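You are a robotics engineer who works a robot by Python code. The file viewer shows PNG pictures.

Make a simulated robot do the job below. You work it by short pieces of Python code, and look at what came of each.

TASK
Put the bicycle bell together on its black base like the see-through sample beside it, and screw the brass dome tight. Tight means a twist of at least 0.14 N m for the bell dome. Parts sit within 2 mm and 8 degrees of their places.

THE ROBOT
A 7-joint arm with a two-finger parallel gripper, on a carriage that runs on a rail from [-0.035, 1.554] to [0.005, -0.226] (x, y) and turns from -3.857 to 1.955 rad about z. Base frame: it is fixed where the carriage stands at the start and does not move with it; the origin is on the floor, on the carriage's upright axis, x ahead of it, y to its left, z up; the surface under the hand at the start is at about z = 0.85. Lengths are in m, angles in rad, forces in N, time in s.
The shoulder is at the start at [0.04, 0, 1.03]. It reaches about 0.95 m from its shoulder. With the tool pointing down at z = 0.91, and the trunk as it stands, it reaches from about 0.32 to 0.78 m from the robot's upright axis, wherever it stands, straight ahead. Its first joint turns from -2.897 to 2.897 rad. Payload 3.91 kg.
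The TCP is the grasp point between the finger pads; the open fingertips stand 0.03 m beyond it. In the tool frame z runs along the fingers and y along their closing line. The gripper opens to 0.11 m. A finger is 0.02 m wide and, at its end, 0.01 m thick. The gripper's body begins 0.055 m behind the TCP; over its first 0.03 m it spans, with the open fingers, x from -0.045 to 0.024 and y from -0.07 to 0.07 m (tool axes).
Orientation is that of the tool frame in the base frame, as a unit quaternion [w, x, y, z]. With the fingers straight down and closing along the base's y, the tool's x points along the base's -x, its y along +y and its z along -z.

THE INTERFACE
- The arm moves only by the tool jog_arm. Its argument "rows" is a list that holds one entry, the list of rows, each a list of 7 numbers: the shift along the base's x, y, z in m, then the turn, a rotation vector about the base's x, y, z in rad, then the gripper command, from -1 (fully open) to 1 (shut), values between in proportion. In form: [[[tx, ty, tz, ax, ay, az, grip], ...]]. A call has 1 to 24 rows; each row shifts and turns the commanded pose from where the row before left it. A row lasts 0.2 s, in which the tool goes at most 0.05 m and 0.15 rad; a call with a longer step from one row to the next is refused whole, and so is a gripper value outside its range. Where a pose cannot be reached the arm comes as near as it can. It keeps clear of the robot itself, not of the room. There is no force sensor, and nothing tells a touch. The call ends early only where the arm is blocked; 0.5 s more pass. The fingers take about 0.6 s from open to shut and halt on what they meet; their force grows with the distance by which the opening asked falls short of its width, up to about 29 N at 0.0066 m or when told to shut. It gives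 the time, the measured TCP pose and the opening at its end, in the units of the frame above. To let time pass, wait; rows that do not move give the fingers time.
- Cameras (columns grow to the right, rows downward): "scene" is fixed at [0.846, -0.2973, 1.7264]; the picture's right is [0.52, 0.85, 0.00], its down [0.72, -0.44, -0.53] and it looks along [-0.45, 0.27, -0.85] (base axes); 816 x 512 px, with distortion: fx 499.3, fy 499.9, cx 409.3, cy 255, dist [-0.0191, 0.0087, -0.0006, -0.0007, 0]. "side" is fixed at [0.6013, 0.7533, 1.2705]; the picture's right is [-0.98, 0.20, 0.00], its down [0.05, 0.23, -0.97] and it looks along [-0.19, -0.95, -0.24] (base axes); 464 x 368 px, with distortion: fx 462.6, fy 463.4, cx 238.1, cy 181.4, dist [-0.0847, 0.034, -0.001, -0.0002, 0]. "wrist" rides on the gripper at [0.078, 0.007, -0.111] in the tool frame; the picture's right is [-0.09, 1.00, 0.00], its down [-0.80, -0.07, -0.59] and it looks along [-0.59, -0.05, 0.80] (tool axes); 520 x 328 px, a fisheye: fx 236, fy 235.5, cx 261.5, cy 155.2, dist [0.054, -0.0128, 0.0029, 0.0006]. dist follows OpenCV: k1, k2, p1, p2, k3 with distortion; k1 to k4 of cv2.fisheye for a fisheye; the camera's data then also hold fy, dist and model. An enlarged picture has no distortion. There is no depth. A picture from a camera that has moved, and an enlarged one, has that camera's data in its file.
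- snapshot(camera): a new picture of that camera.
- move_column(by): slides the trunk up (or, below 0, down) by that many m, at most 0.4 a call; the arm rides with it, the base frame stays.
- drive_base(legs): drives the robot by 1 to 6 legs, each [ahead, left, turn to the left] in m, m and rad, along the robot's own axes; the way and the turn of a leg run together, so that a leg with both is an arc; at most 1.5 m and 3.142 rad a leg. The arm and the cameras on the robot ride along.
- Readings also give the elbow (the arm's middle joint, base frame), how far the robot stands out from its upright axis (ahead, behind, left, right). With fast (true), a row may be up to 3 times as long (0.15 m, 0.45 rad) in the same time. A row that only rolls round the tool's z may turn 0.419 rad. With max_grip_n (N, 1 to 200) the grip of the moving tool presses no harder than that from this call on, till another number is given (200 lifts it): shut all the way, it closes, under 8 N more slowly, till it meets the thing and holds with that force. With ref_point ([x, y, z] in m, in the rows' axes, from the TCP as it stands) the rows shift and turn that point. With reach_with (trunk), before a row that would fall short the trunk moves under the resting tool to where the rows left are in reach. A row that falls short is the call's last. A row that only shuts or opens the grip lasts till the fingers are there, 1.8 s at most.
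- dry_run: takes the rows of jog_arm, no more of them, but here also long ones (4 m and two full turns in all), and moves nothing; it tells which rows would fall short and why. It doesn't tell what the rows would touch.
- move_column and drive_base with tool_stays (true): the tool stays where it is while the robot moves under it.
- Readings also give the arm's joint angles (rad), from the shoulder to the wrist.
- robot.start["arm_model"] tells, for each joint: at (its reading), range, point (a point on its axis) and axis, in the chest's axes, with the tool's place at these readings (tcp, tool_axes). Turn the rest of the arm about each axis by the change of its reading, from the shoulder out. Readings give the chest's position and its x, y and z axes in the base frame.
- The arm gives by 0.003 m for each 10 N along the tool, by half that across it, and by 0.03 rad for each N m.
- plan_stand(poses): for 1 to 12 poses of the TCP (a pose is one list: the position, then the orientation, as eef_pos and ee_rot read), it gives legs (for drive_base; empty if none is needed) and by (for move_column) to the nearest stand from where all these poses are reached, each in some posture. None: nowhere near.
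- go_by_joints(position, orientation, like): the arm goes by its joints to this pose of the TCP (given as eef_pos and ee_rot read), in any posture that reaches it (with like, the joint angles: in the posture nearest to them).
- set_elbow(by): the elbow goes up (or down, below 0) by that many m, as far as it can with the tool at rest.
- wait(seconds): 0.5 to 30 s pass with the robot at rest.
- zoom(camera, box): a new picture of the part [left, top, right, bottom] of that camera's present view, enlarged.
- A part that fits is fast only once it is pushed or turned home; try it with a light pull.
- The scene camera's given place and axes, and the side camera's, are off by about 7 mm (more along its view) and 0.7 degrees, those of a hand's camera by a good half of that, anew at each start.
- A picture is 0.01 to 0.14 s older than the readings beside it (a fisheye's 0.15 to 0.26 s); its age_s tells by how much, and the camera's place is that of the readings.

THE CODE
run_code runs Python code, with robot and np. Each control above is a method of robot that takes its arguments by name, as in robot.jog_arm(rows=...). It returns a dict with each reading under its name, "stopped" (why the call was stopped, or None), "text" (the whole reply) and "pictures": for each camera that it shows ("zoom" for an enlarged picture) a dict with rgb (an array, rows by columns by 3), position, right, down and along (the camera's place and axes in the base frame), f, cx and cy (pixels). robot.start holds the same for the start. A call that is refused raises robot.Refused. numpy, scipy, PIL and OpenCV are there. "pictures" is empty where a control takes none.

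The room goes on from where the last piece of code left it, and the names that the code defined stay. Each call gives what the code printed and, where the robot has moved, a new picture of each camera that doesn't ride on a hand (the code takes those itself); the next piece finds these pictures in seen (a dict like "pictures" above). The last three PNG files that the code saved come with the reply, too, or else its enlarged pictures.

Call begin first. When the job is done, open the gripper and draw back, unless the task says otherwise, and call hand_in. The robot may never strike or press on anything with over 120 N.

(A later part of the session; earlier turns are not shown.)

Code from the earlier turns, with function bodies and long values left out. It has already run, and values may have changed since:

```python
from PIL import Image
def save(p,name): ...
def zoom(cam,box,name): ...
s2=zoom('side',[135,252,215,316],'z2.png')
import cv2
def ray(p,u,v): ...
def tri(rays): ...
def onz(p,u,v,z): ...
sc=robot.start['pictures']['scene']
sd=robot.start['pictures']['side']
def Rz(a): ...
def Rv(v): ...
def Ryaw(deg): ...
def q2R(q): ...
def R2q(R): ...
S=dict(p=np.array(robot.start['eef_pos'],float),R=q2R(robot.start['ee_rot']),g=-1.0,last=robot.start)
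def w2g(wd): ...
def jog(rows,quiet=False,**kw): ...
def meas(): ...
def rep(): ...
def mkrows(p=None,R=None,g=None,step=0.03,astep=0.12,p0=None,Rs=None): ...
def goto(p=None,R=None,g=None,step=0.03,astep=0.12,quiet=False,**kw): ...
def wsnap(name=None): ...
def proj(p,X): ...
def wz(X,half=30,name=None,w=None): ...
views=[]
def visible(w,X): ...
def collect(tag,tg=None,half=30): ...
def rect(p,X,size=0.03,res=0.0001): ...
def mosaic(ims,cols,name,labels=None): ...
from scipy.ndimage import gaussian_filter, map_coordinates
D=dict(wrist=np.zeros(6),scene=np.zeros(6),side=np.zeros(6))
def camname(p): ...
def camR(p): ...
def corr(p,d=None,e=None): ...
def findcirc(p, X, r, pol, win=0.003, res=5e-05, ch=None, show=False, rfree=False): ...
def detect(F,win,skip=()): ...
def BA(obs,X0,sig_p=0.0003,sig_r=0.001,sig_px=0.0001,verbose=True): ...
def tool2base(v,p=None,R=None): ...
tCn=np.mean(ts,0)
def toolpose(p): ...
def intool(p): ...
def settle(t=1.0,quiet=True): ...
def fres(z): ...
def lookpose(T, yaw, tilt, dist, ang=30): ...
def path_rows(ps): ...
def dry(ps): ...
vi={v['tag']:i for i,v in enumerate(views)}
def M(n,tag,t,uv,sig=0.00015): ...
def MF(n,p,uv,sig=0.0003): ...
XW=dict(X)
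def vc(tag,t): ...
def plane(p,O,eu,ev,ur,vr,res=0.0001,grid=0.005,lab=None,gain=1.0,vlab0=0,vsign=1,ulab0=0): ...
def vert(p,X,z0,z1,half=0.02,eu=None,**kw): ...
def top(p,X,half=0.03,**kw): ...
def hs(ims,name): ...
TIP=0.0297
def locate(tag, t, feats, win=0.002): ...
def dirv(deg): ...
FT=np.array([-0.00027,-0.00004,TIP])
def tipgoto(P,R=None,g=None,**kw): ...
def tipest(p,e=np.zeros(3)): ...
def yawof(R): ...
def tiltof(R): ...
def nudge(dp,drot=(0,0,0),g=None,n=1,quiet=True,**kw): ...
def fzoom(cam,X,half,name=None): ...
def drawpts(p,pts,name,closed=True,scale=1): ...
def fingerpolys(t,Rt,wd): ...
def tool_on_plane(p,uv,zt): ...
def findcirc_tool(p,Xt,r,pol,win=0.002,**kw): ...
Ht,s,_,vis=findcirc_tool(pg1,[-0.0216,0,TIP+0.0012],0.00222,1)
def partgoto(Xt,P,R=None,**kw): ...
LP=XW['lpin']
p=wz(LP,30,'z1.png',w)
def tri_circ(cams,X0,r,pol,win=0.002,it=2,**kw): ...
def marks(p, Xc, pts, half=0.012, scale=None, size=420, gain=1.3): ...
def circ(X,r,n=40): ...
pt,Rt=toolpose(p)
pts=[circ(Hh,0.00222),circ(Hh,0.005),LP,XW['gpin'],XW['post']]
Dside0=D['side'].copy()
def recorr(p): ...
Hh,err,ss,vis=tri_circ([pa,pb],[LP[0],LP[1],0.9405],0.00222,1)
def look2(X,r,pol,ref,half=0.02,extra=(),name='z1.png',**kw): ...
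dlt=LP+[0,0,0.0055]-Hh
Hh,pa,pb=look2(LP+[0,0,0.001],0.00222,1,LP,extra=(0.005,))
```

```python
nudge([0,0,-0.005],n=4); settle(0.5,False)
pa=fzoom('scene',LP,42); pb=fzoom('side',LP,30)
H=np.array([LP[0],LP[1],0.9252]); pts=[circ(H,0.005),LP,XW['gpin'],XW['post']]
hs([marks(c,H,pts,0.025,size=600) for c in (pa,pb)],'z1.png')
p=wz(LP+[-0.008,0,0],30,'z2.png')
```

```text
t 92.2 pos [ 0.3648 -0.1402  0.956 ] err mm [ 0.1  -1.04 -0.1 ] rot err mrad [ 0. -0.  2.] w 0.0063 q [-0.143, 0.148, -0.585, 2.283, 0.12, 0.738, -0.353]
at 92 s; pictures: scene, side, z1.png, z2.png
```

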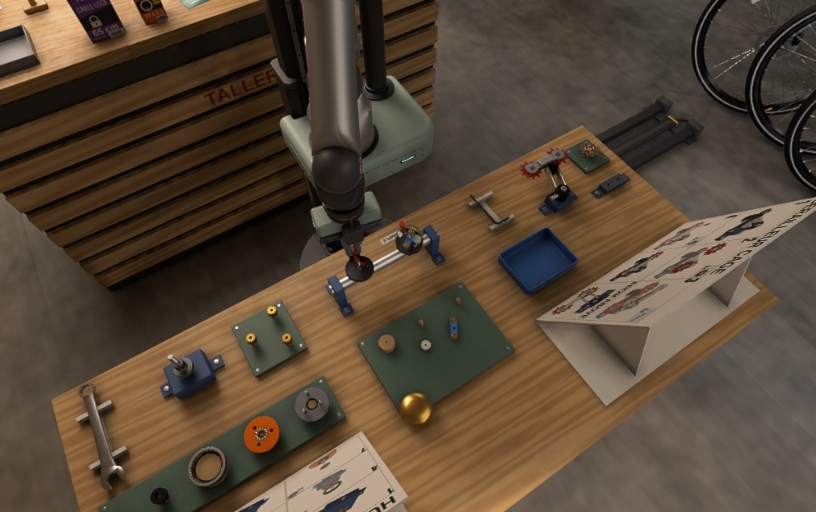

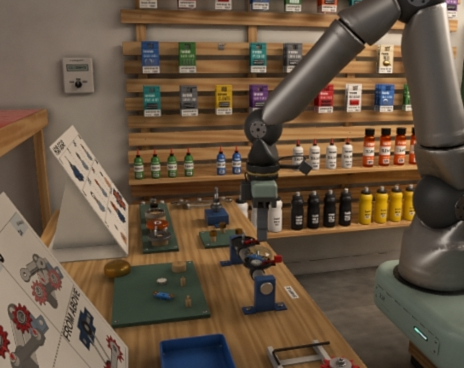

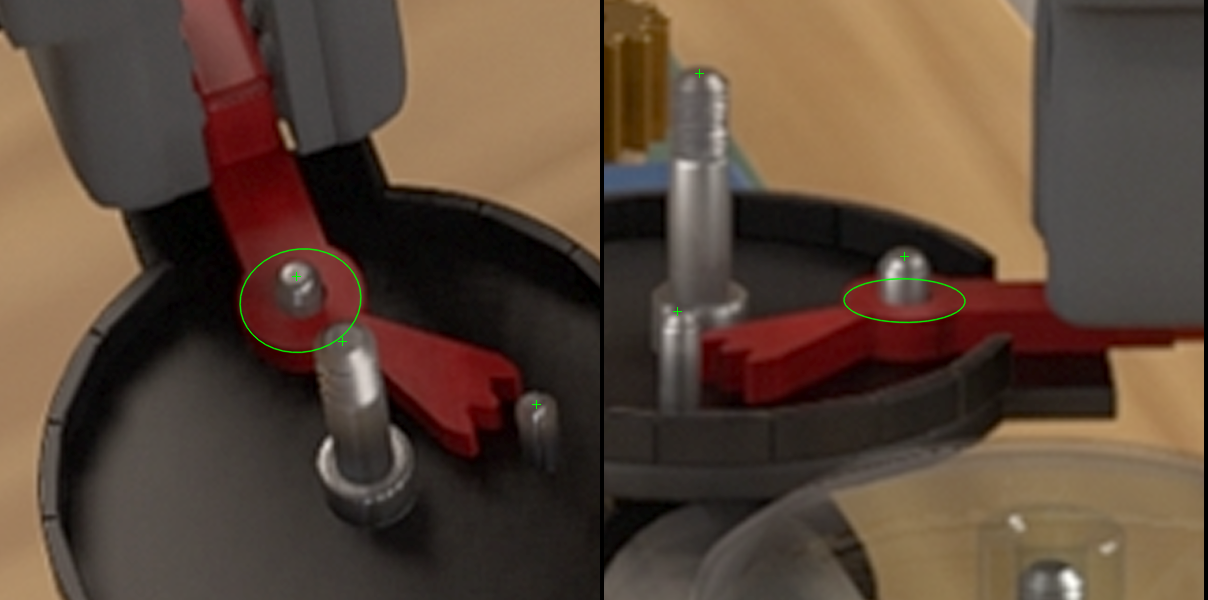

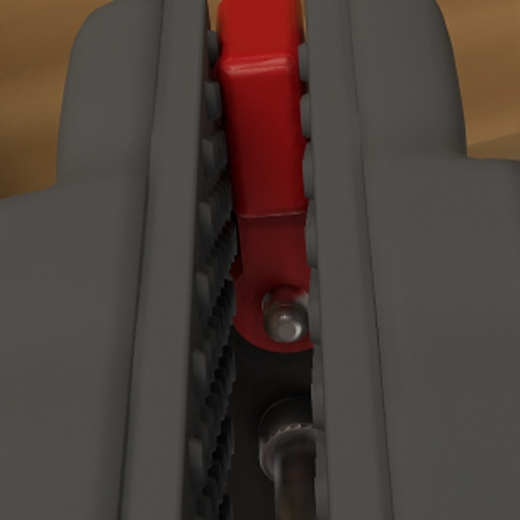

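```python
nudge([0,0,-0.0002]); 
jog([[0,0,0,0,0,0,w2g(0.018)]]*3); nudge([0,0,0.04],n=4)
goto([0.445,-0.146,1.0],Ryaw(0),g=-1); settle(0.5)
c6=collect('c6',dict(base=[0.395,-0.144,0.925]),half=45); save(c6['z']['base'],'z1.png')
vi['c6']=len(views)-1
hs([top(vc('c6','base'),[*LP[:2],0.9251],0.03,res=0.0001,gain=1.3)],'z2.png')
pb=fzoom('side',LP,30,'z3.png')
```

```text
t 93.7 pos [ 0.3648 -0.1402  0.956 ] err mm [ 0.1  -1.04  0.1 ] rot err mrad [ 0. -0.  2.] w 0.0184 q [-0.143, 0.148, -0.585, 2.283, 0.12, 0.74, -0.353]
t 96.1 pos [ 0.446  -0.1459  0.999 ] err mm [ 1.   0.1 -1. ] rot err mrad [2. 6. 2.] w 0.1102 q [-0.155, 0.265, -0.576, 1.99, 0.178, 0.939, -0.511]
c6 ['base']
at 97 s; pictures: scene, side, z1.png, z2.png, z3.png
```

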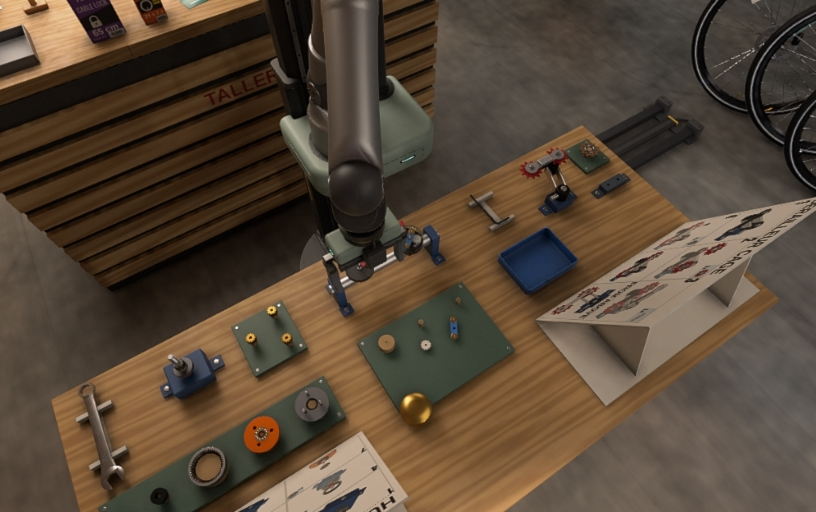

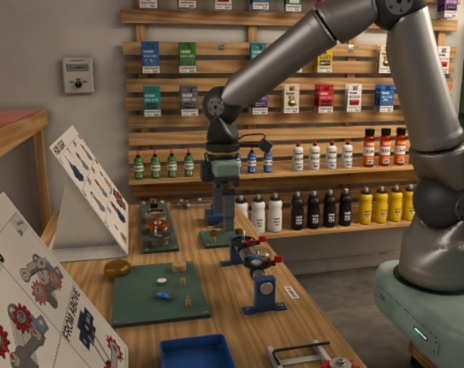

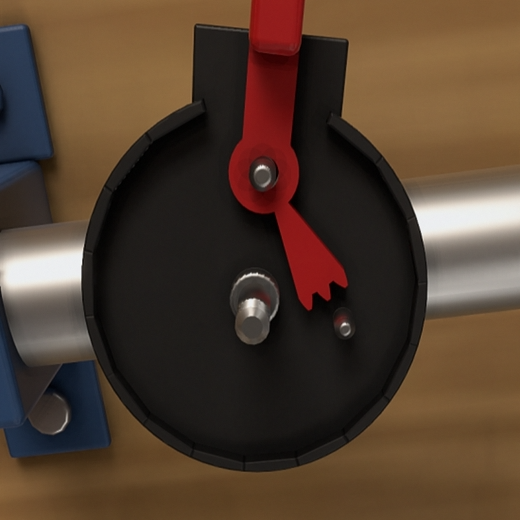

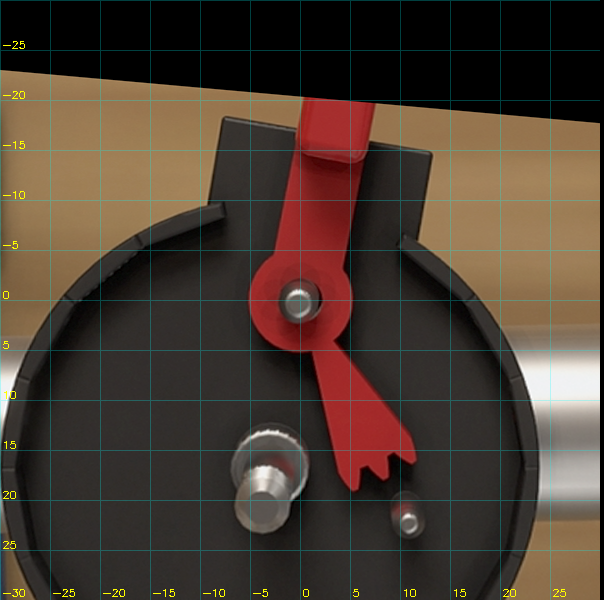

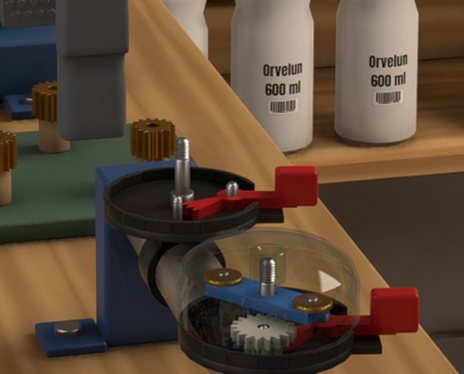

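```python
pa_,Ra=lookpose(XW['gear']-[0,0,0.005],62,32,0.28,33); pb_,Rb=lookpose(XW['rotor']-[0,0,0.005],62,32,0.28,33)
for p,R in ((pa_,Ra),(pb_,Rb)): print(p,[tool2base([0,s*0.04,0.03],p,R) for s in (-1,1)],tool2base(tCn,p,R),[tool2base([0.024,s*0.07,-0.055],p,R) for s in (-1,1)])
pb_=pb_+[0.02,-0.02,0.003]
dry([([0.50,-0.20,1.04],Ryaw(62)),(pa_+[0,0,0.05],Ra),(pa_,Ra),(pb_,Rb)])
```

```text
[ 0.5158 -0.2214  0.9286] [array([ 0.5586, -0.2261,  0.9031]), array([ 0.488 , -0.1886,  0.9031])] [ 0.4506 -0.3294  0.9824] [array([ 0.5544, -0.2979,  0.9625]), array([ 0.4308, -0.2322,  0.9625])]
[ 0.5156 -0.1594  0.9286] [array([ 0.5583, -0.1641,  0.9031]), array([ 0.4877, -0.1266,  0.9031])] [ 0.4503 -0.2674  0.9824] [array([ 0.5541, -0.2359,  0.9625]), array([ 0.4305, -0.1702,  0.9625])]
every row is in reach
at 97 s; pictures: scene, side
```

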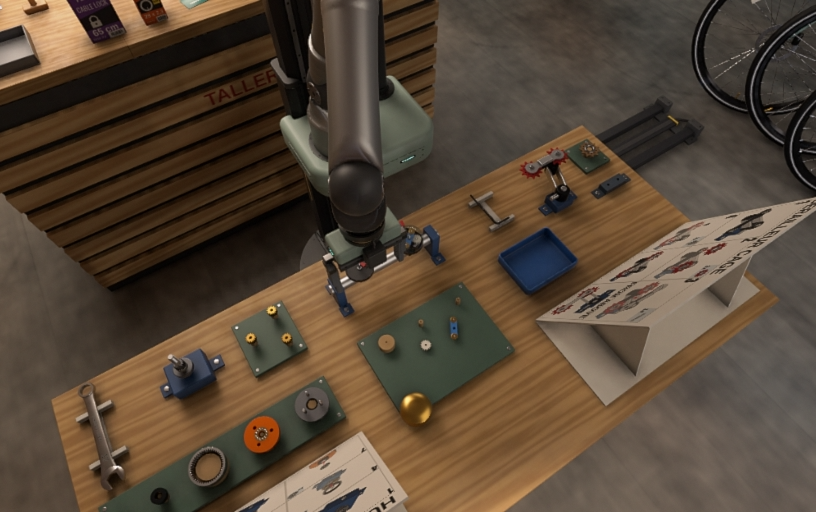

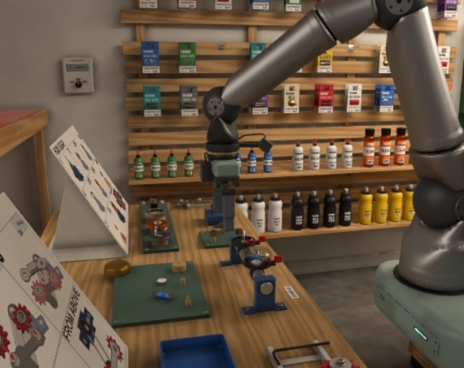

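```python
pa_,Ra=lookpose(XW['gear']-[0,0,0.003],76,32,0.27,33)
print(pa_,[tool2base([0,s*0.04,0.03],pa_,Ra) for s in (-1,1)],tool2base(tCn,pa_,Ra),[tool2base([0.024,s*0.07,-0.055],pa_,Ra) for s in (-1,1)])
goto([0.52,-0.20,1.04],Ryaw(76),g=w2g(0.07),quiet=True); goto(pa_+[0,0,0.05],Ra,quiet=True); goto(pa_,Ra,step=0.015); settle(0.5,False)
w=wsnap('w.png')
c7=dict(tag='c7',w=w,p=meas()[0],z=dict(gear=wz(XW['gear'],22,'z1.png',w),rotor=wz(XW['rotor'],22,'z2.png',w))); views.append(c7); vi['c7']=len(views)-1
```

```text
[ 0.5473 -0.2241  0.9263] [array([ 0.5899, -0.2184,  0.9009]), array([ 0.5123, -0.199 ,  0.9009])] [ 0.51   -0.3447  0.9802] [array([ 0.6032, -0.2891,  0.9603]), array([ 0.4674, -0.2552,  0.9603])]
t 102.0 pos [ 0.5488 -0.224   0.9262] err mm [ 1.54  0.15 -0.13] rot err mrad [-0.7 -7.7 -1.3] w 0.0698 q [0.515, 0.717, -0.126, 1.524, 0.648, 1.211, -2.276]
t 102.5 pos [ 0.5488 -0.2239  0.9262] err mm [ 1.54  0.25 -0.13] rot err mrad [-2.3 -6.5  0.6] w 0.0698 q [0.515, 0.717, -0.126, 1.524, 0.648, 1.21, -2.278]
at 102 s; pictures: scene, side, w.png, z1.png, z2.png
```

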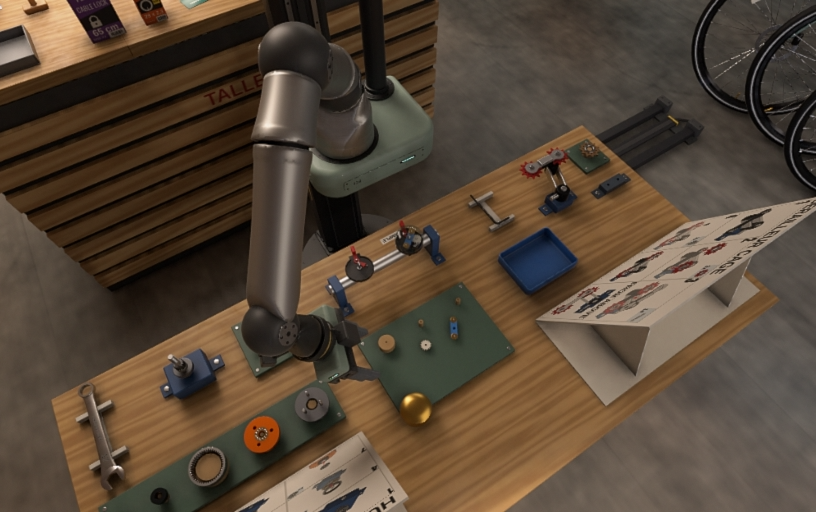

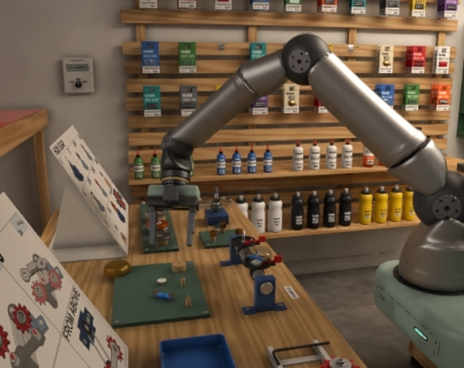

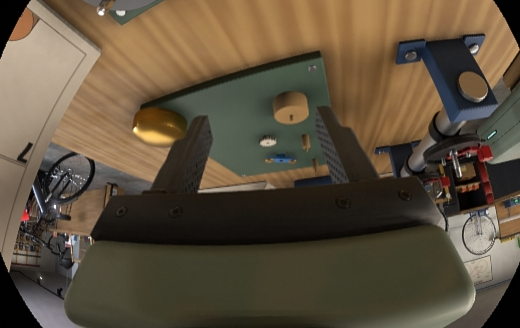

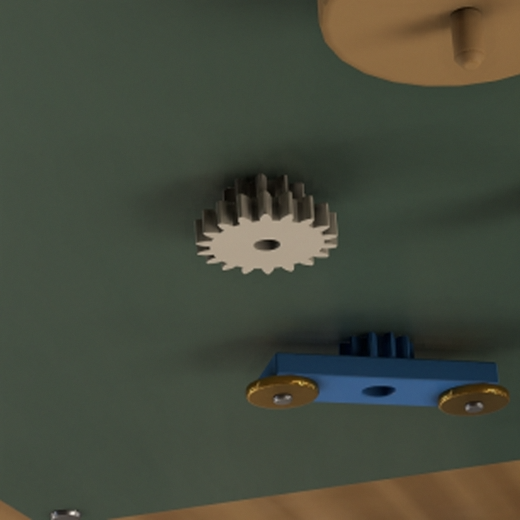

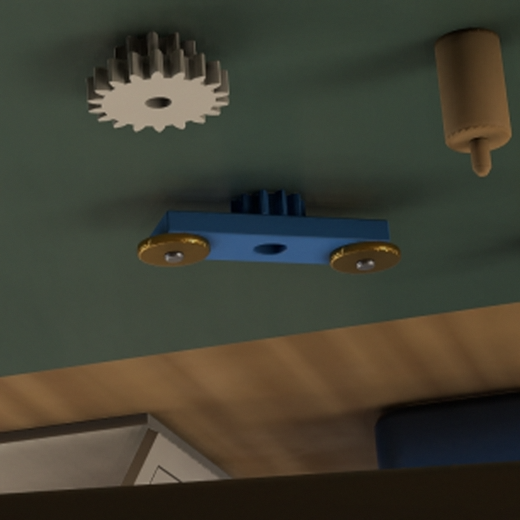

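```python
locate('c7','gear',[(XW['gear'],0.00185,1),(XW['rotor'],0.00283,1)],win=0.003)
def unwrap(p,C,r,z0,z1,amid=None,span=100,gain=1.8,res=0.00005,ares=0.25):
    if amid is None:
        dd=p['position'][:2]-np.array(C)[:2]; amid=np.degrees(np.arctan2(dd[1],dd[0]))
    a=np.arange(amid-span,amid+span,ares); zs_=np.arange(z1,z0,-res)
    P=np.zeros((len(zs_),len(a),3)); P[...,0]=C[0]+r*np.cos(np.radians(a))[None]; P[...,1]=C[1]+r*np.sin(np.radians(a))[None]; P[...,2]=zs_[:,None]
    uv=proj(p,P).astype(np.float32); im=cv2.remap(np.asarray(p['rgb']),uv[...,0],uv[...,1],cv2.INTER_CUBIC)
    im=np.ascontiguousarray((255*(im/255.)**(1/gain)).astype(np.uint8))
    for x in range(int(np.ceil(a[0]/10)*10),int(a[-1]),10):
        j=int(round((x-a[0])/ares)); cv2.line(im,(j,im.shape[0]-22),(j,im.shape[0]-12),(0,255,255),1); cv2.putText(im,str(x),(j-14,im.shape[0]-2),cv2.FONT_HERSHEY_SIMPLEX,0.33,(255,255,0),1)
    return im
def vs_(ims,name):
    wd=max(i.shape[1] for i in ims); Image.fromarray(np.vstack([np.pad(i,((0,4),(0,wd-i.shape[1]),(0,0))) for i in ims])).save(name)
pc=vc('c7','gear')
s2c=corr(s2,Dside0)
vs_([unwrap(pc,XW['gear'],0.006,0.858,0.866),unwrap(s2c,XW['gear'],0.006,0.858,0.866),unwrap(pc,XW['rotor'],0.0065,0.858,0.866,gain=2.5),unwrap(s2c,XW['rotor'],0.0065,0.858,0.866,gain=2.5)],'z1.png')
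hs([top(pc,[*XW['gear'][:2],0.8606],0.012,res=0.00005,gain=1.8),top(pc,[*XW['rotor'][:2],0.8605],0.012,res=0.00005,gain=2.5)],'z2.png')
def toothphase(p,C,r,N,chan=None,a0=0,a1=360):
    a=np.radians(np.arange(a0,a1,0.5)); P=np.array(C)+r*np.c_[np.cos(a),np.sin(a),0*a]; uv=proj(p,P)
    g=np.asarray(p['rgb']).astype(float); g=g[...,0] if chan is None else g@np.array(chan)
    s=map_coordinates(g,[uv[:,1],uv[:,0]],order=1); s=s-s.mean()
    c=(s*np.exp(1j*N*a)).sum(); return np.degrees(np.angle(c))/N%(360/N),abs(c)/len(a)
for t in ('v5','t1','v9','v4'): print(t,[ (N,np.round(toothphase(vc(t,'gear'),XW['gear'],0.0091,N),2)) for N in (17,18,19)])
hs([top(vc('v5','gear'),XW['gear'],0.012,res=0.00005),top(vc('v9','rotor'),XW['rotor'],0.024,res=0.0001)],'z3.png')
```

```text
c7 [[1.09 3.01 0.  ]
 [0.92 3.33 0.  ]]
v5 [(17, array([11.75,  4.22])), (18, array([14.08, 43.48])), (19, array([8.57, 5.21]))]
t1 [(17, array([15.44,  7.41])), (18, array([13.98, 37.15])), (19, array([2.01, 4.43]))]
v9 [(17, array([20.55,  4.12])), (18, array([14.15, 38.49])), (19, array([17.16,  4.16]))]
v4 [(17, array([14.9 ,  7.45])), (18, array([13.96, 32.87])), (19, array([7.81, 1.3 ]))]
at 102 s; pictures: z1.png, z2.png, z3.png
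```

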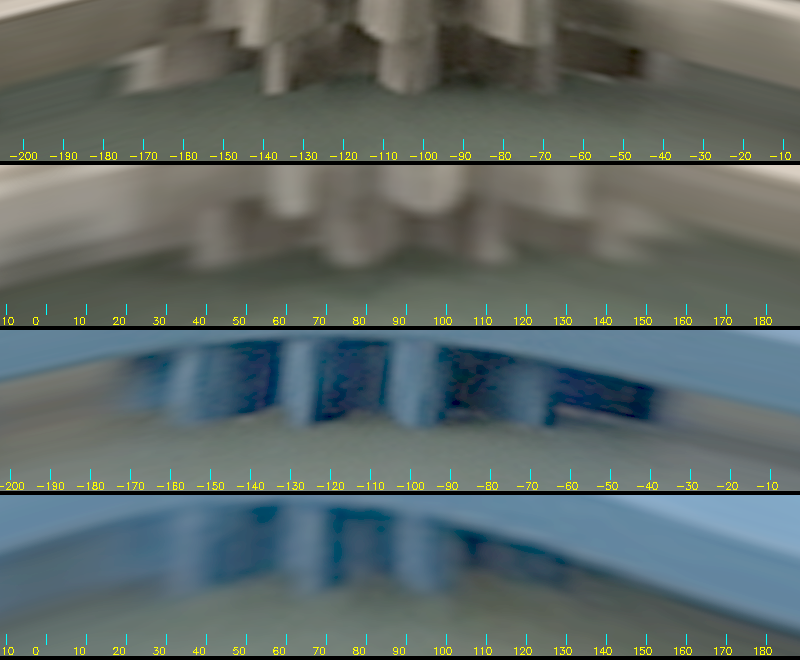

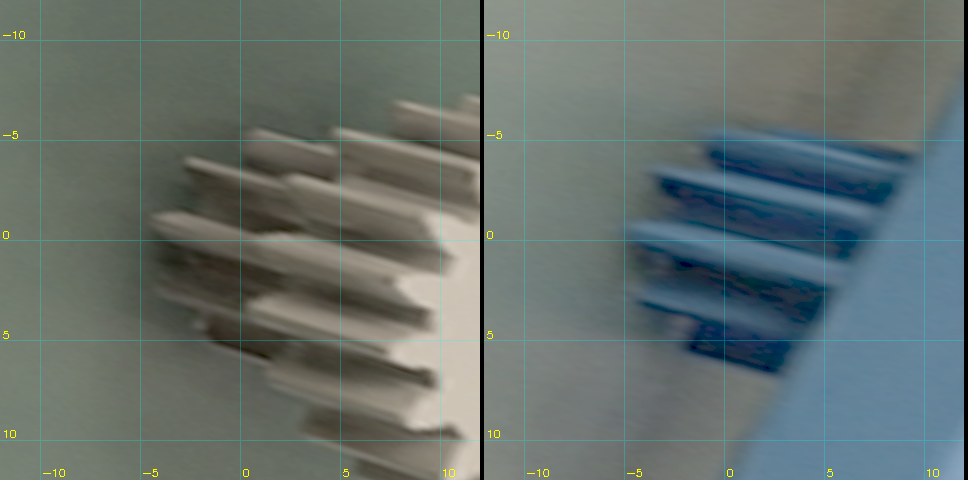

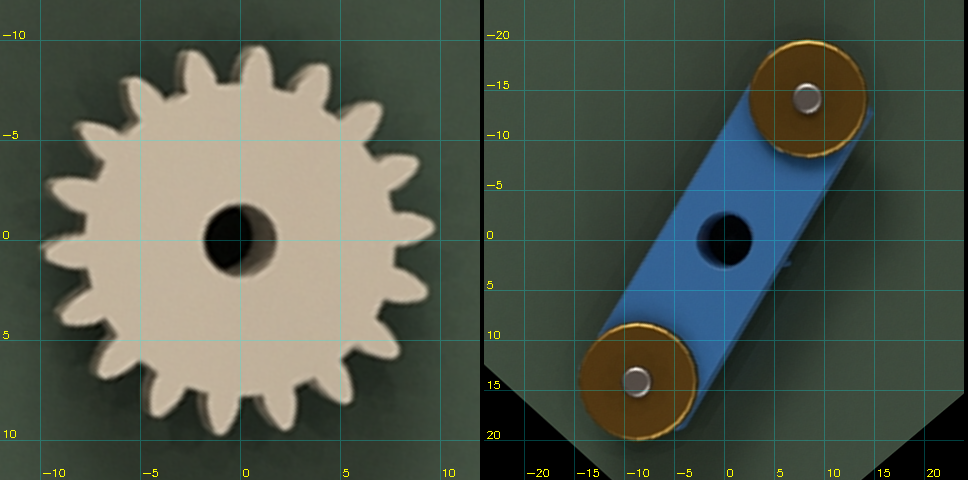

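```python
def gearpoly(C,N,phase,m=0.000975,ks=None):
    rp=N*m/2; pts=[]
    for k in (range(N) if ks is None else ks):
        a=np.radians(phase)+2*np.pi*k/N
        for r,hw in ((rp-1.2*m,0.8*m),(rp,0.68*m),(rp+m,0.2*m),(rp+m,-0.2*m),(rp,-0.68*m),(rp-1.2*m,-0.8*m)):
            b=a-hw/r; pts.append([C[0]+r*np.cos(b),C[1]+r*np.sin(b),C[2]])
    return np.array(pts)
def tips(C,N,phase,r): return [np.array(C)+r*dirv(phase+360*k/N) for k in range(N)]
Gb=np.array([*XW['gear'][:2],0.8610]); Rb_=np.array([*XW['rotor'][:2],0.8610])
im1=[marks(c,Gb,tips(Gb,10,74,0.00585),0.009,size=400,gain=1.8) for c in (pc,s2c,vc('t2','gear'))]
im2=[marks(c,Rb_,tips(Rb_,12,148.8,0.0068),0.009,size=400,gain=2.2) for c in (pc,s2c,vc('t3','rotor'))]
im3=[marks(c,Rb_,tips(Rb_,12,148.8,0.0068),0.009,size=400,gain=2.2) for c in (vc('v1','rotor'),vc('t5','rotor'),vc('v6','rotor'))]
vs_([np.hstack(im1),np.hstack(im2),np.hstack(im3)],'z1.png')
```

```text
at 102 s; pictures: z1.png
```

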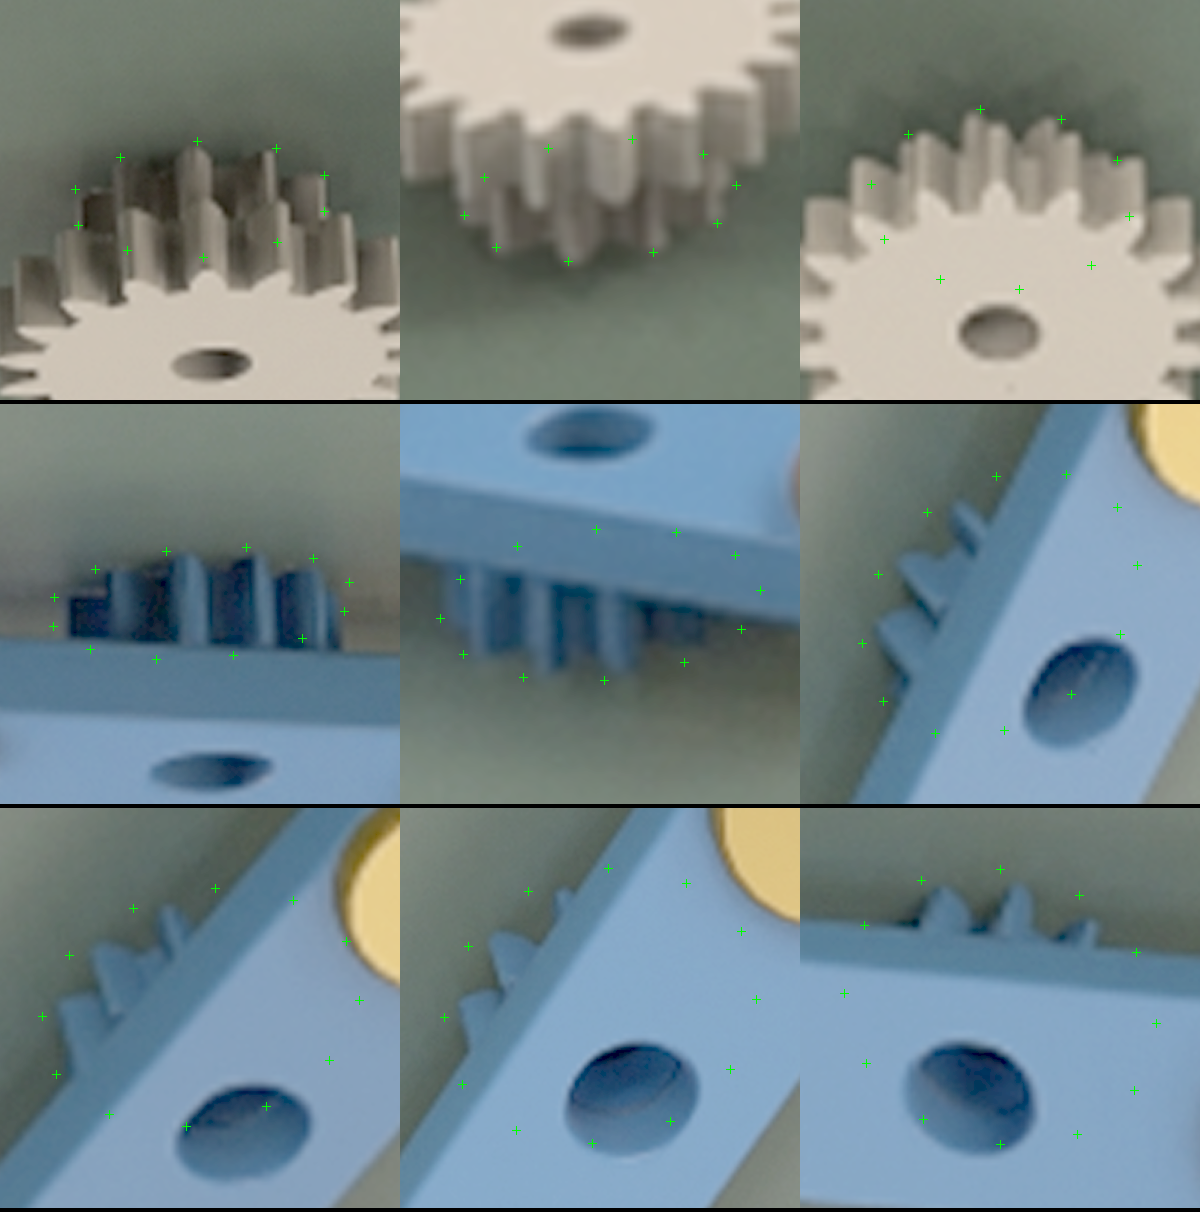

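```python
def unmark(p,Xc,half,size,uv):
    c=proj(p,Xc); dist=np.linalg.norm(np.array(Xc)-p['position']); k=size/(2*half/dist*p['f'])
    return (np.array(uv,float)-size/2)/k+c
for c,off,pts in ((vc('t3','rotor'),(800,404),[(957,505),(903,555),(882,625)]),(vc('v1','rotor'),(0,808),[(170,908),(97,945),(62,998)]),(vc('t5','rotor'),(400,808),[(563,890),(495,935),(463,998)]),(vc('v6','rotor'),(800,808),[(942,888),(1020,886),(1093,920)]),(pc,(0,404),[(70,597),(111,568),(182,555),(255,556),(318,572)]),(s2c,(400,404),[(478,660),(548,672),(625,672),(700,640)])):
    out=[]
    for q in pts:
        uv=unmark(c,Rb_,0.009,400,np.array(q)-off); P=onz(c,uv[0],uv[1],0.861)-Rb_; out.append((round(np.hypot(P[0],P[1])*1000,1),round(np.degrees(np.arctan2(P[1],P[0]))%360,1)))
    print([(float(a),float(b)) for a,b in out])
```

```text
[(6.1, 197.2), (6.1, 227.9), (5.8, 262.3)]
[(6.1, 196.1), (6.2, 229.3), (6.1, 259.5)]
[(6.2, 196.7), (6.1, 229.6), (6.1, 260.6)]
[(6.1, 262.9), (6.1, 230.7), (6.2, 198.6)]
[(6.1, 327.8), (6.4, 294.0), (6.1, 263.4), (5.8, 231.4), (6.0, 195.0)]
[(6.7, 36.3), (6.1, 66.3), (6.3, 96.8), (5.8, 134.6)]
at 102 s; pictures: none, as the robot has not moved
```

```python
SG=np.array([*XW['sgpin'][:2],0.9296])
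for t in ('c1','c2','v7','v8','v2'): print(t,np.round(toothphase(vc(t,'samp'),SG,0.009,18,a0=-40,a1=100),2))
c=vc('c6','base'); 
hs([top(c,[*((LP+XW['gpin'])/2)[:2],0.9251],0.02,res=0.00005,gain=1.4)],'z1.png'); print((LP+XW['gpin'])/2)
goto(S['p']+[0,0,0.07],quiet=True)
G=XW['gear']
tipgoto([G[0],G[1]-0.03,0.97],Ryaw(30),quiet=True); tipgoto([G[0],G[1],0.94],Ryaw(-46),w2g(0.034),quiet=True); tipgoto([G[0],G[1],0.880],step=0.015); settle(0.5)
p=wz(G,26,'z2.png'); pc=corr(p)
P,s,_,vis=findcirc(pc,G,0.00185,1,0.002); e=G-P; t,Rt=tipest(p,e)
print('e',e*1000,s,'tip',t*1000,'G',G*1000,yawof(Rt),tiltof(Rt))
```

```text
c1 [ 4.83 33.8 ]
c2 [ 5.22 23.91]
v7 [ 3.13 30.48]
v8 [ 3.18 22.63]
v2 [ 3.74 20.32]
[ 0.397  -0.1385  0.9295]
t 109.6 pos [ 0.5783 -0.1106  0.9074] err mm [ 1.35 -1.55 -2.3 ] rot err mrad [2.6 1.1 8. ] w 0.0344 q [-0.286, 0.735, -0.705, 1.655, 0.559, 0.965, 0.176]
e [-0.203  -0.3067  0.    ] 0.9926709575010871 tip [ 578.0583 -111.3797  879.7367] G [ 577.1066 -109.2703  869.0644] -45.58547493802374 [0.05 0.06]
at 110 s; pictures: scene, side, z1.png, z2.png
```

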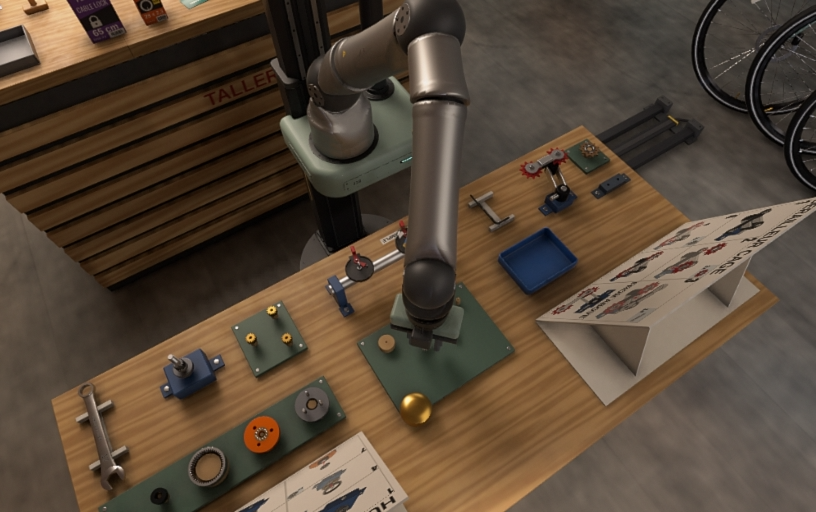

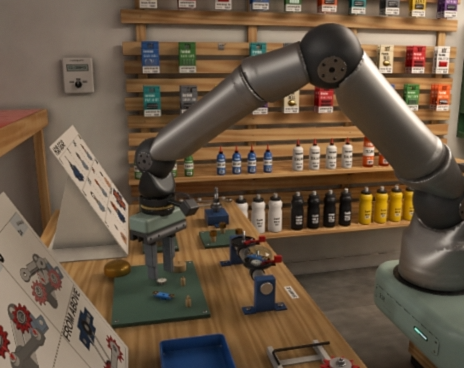

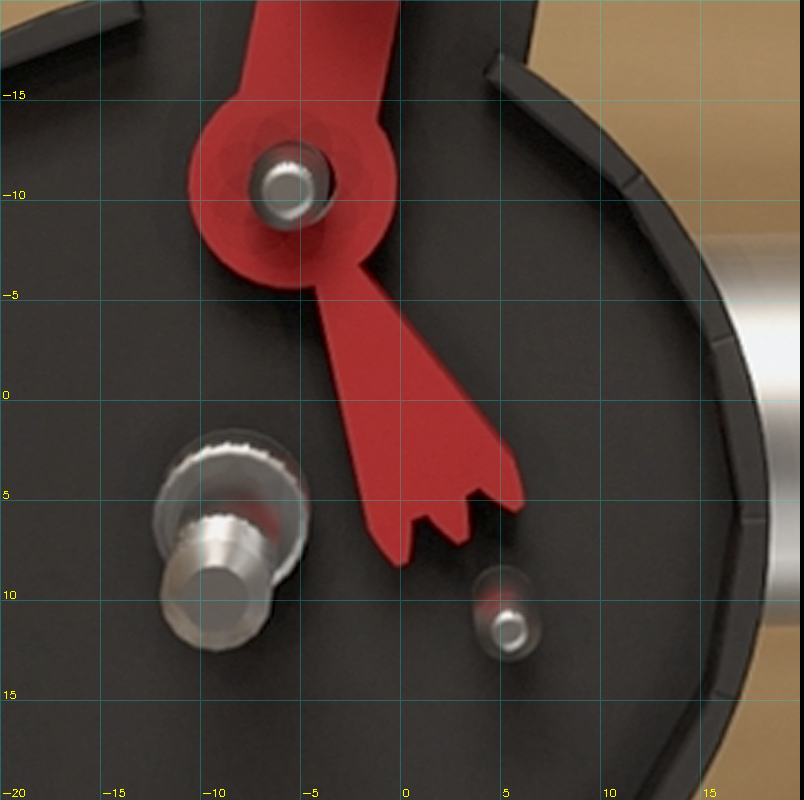

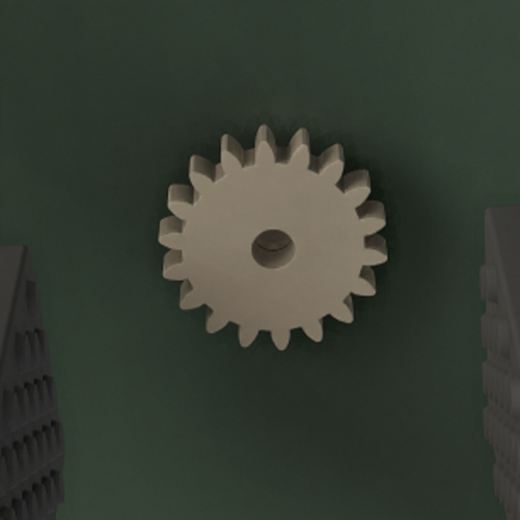

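```python
def fixpose(feats,w=None,half=22,verbose=True,win=0.003):
    w=wsnap() if w is None else w; A=np.zeros((3,3)); b=np.zeros(3); L=[]; ps=[]
    for X_,r,pol in feats:
        p=wz(X_,half,None,w); pc=corr(p); P,s,_,_=findcirc(pc,X_,r,pol,win); o=pc['position']; d=(P-o)/np.linalg.norm(P-o)
        M_=np.eye(3)-np.outer(d,d); A+=M_; b+=M_@(X_-o); L.append((M_,X_-o,s)); ps.append(p)
    e=np.linalg.solve(A+np.eye(3)*1e-4,b)
    t,Rt=tipest(ps[0],e)
    if verbose: print('e',np.round(e*1000,2),'res',[(round(np.linalg.norm(M_@(v-e))*1000,2),round(s,2)) for M_,v,s in L],'tip',np.round(t*1000,2),'cmd tip',np.round((S['p']+S['R']@FT)*1000,2),'yaw',round(yawof(Rt),2),tiltof(Rt))
    return t,Rt,e,ps
fg=[(G,0.00185,1),(XW['rotor'],0.00283,1)]
t,Rt,e,ps=fixpose(fg)
tg=np.array([G[0],G[1],0.872])
nudge(tg-t,(0,0,np.radians(-46-yawof(Rt))),n=3); settle(0.5)
t,Rt,e,ps=fixpose(fg)
tg=np.array([G[0],G[1],0.8660])
nudge(tg-t,n=3); settle(0.5)
t,Rt,e,ps=fixpose(fg); save(ps[0],'z1.png')
pb=fzoom('side',G,28); drawpts(pb,fingerpolys(t,Rt,S['last']['width'])+[circ(G,0.00185)],'z2.png',scale=2);
```

```text
e [-0.2  -0.29 -0.03] res [(np.float64(0.01), np.float64(1.0)), (np.float64(0.01), np.float64(0.95))] tip [ 578.06 -111.36  879.71] cmd tip [ 577.11 -109.27  880.  ] yaw -45.59 [0.05 0.06]
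e [-0.99  0.65  1.1 ] res [(np.float64(0.05), np.float64(1.0)), (np.float64(0.05), np.float64(0.92))] tip [ 576.88 -108.39  872.44] cmd tip [ 576.15 -107.18  872.29] yaw -46.13 [0.05 0.15]
e [-1.19 -0.82  0.55] res [(np.float64(0.05), np.float64(0.98)), (np.float64(0.05), np.float64(0.96))] tip [ 576.58 -109.53  866.1 ] cmd tip [ 576.37 -108.06  865.85] yaw -46.16 [-0.02  0.09]
at 113 s; pictures: scene, side, z1.png, z2.png
```

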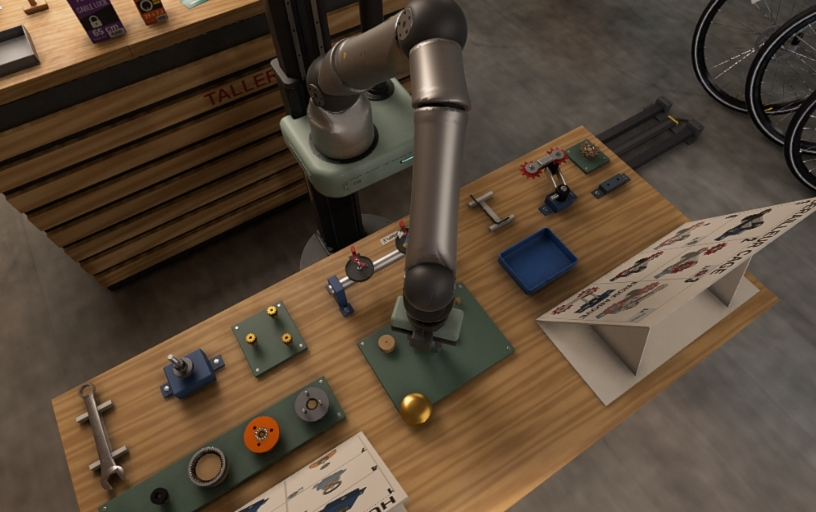

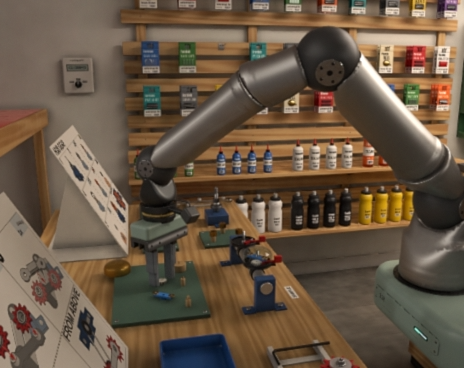

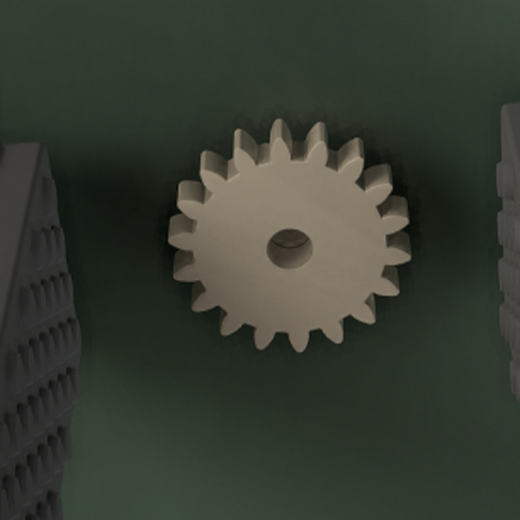

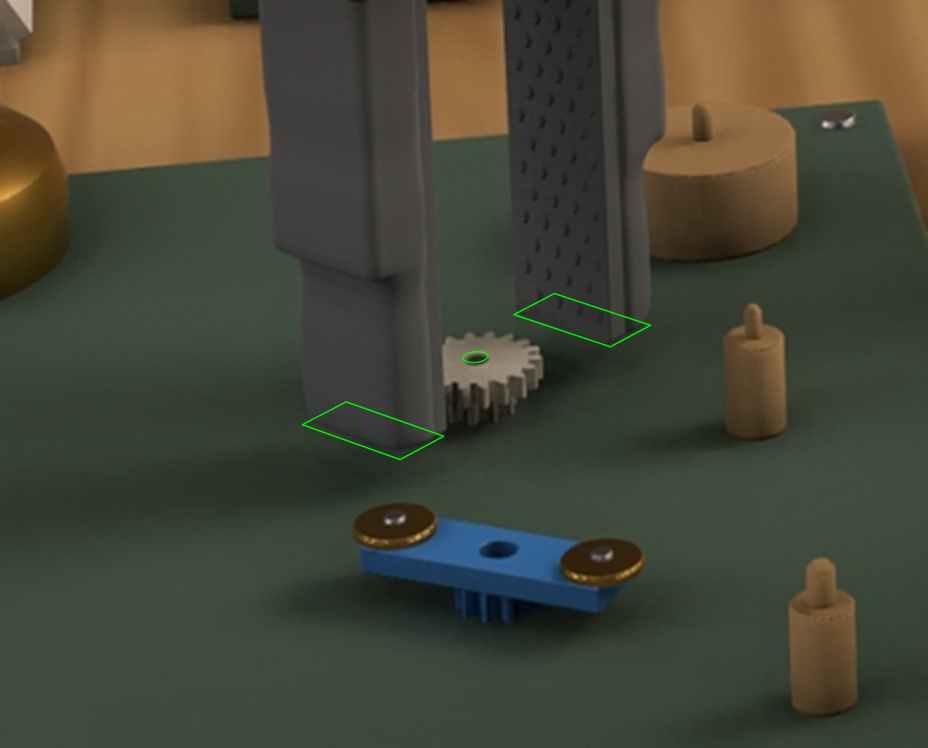

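```python
nudge([0.0003,0.0002,-0.0006]); jog([[0,0,0,0,0,0,w2g(0.025)]]*2,quiet=True); settle(0.5)
t,Rt,e,ps=fixpose(fg)
o=jog([[0,0,0,0,0,0,1]],max_grip_n=12); settle(0.5,False)
tq,Rq,eq,ps=fixpose(fg); pg0=ps[0]; save(pg0,'z1.png')
nudge([0,0,0.02],n=3); settle(0.5,False)
pg1=wz(G+[0,0,0.02],22,'z2.png'); pb=fzoom('side',G+[0,0,0.015],28,'z3.png')
zt=TIP-(G[2]-t[2])
for p in (pg0,pg1):
    Gt,s,rr_,vis=findcirc_tool(p,[0,0,zt],0.00185,1,rfree=True); print(Gt*1000,s,rr_,toothphase(intool(p),Gt,0.0091,18))
```

```text
e [-0.98  0.32  0.85] res [(np.float64(0.02), np.float64(0.94)), (np.float64(0.02), np.float64(0.94))] tip [ 577.45 -109.37  865.71] cmd tip [ 576.67 -107.86  865.25] yaw -46.1 [-0.02  0.07]
t 115.6 pos [ 0.5788 -0.1092  0.8942] err mm [ 2.28 -1.56 -0.75] rot err mrad [2.6 1.1 4.5] w 0.0187 q [-0.283, 0.752, -0.691, 1.667, 0.572, 0.935, 0.178]
t 116.1 pos [ 0.5788 -0.1093  0.8942] err mm [ 2.28 -1.66 -0.75] rot err mrad [2.6 1.1 4.5] w 0.0187 q [-0.283, 0.752, -0.691, 1.667, 0.572, 0.935, 0.178]
e [-1.1   0.3   1.08] res [(np.float64(0.03), np.float64(0.73)), (np.float64(0.03), np.float64(0.94))] tip [ 577.33 -109.38  865.94] cmd tip [ 576.67 -107.86  865.25] yaw -46.1 [-0.02  0.08]
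t 117.6 pos [ 0.5786 -0.1094  0.9147] err mm [ 2.08 -1.76 -0.25] rot err mrad [2.6 1.1 4.5] w 0.0187 q [-0.291, 0.723, -0.707, 1.655, 0.548, 0.972, 0.195]
[ 0.0242 -0.1591 26.3468] 0.736546506251562 0.001788365197661188 (np.float64(19.31785834804586), np.float64(13.591950795045458))
[ 0.0546 -0.0575 26.3468] 0.8829448093587026 0.0018352855400336518 (np.float64(18.95825976300123), np.float64(11.408111041278062))
at 118 s; pictures: scene, side, z1.png, z2.png, z3.png
```

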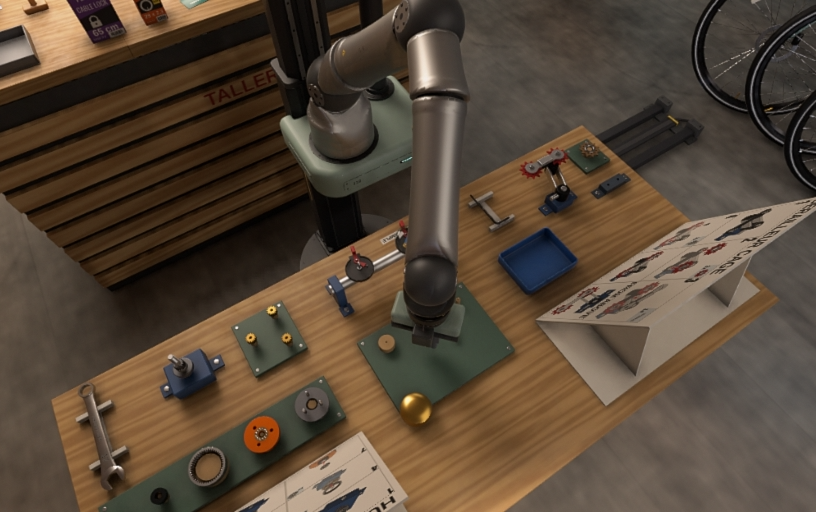

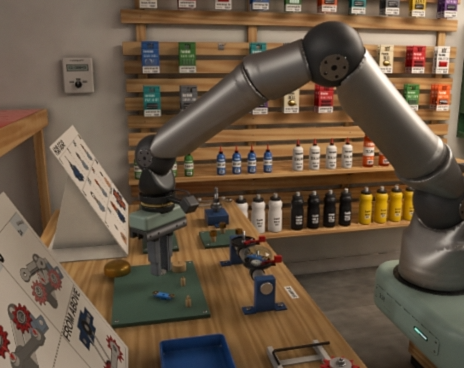

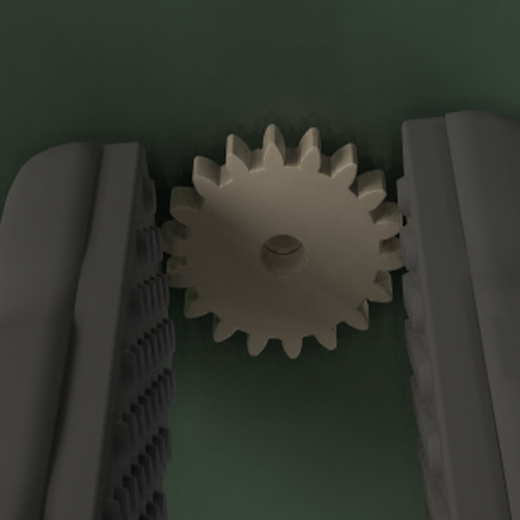

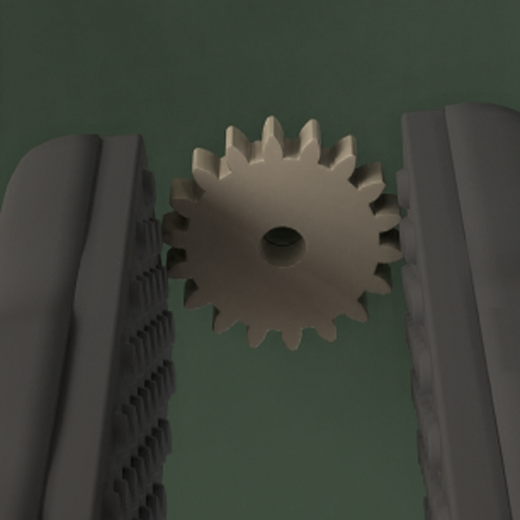

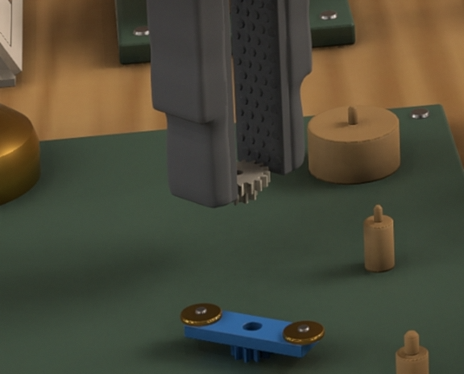

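```python
GP=XW['gpin']; PO=XW['post']; Rg=Ryaw(73)
nudge([0,0,0.085],n=4)
partgoto(Gt,[GP[0]+0.05,GP[1],0.975],Ryaw(20),quiet=True); partgoto(Gt,[GP[0],GP[1],0.972],Rg,quiet=True); partgoto(Gt,[GP[0],GP[1],0.9585],step=0.01); settle(0.5)
w=wsnap('w.png'); p=wz(GP+[0,0,0.012],36,'z1.png',w)
pb=fzoom('side',GP+[0,0,0.01],30,'z2.png')
```

```text
t 123.8 pos [ 0.4106 -0.1329  0.9827] err mm [ 2.83  0.09 -2.15] rot err mrad [-4.8 -3.6  0.1] w 0.0187 q [-0.075, 0.176, -0.457, 2.138, 0.098, 0.843, -1.712]
at 124 s; pictures: scene, side, w.png, z1.png, z2.png
```

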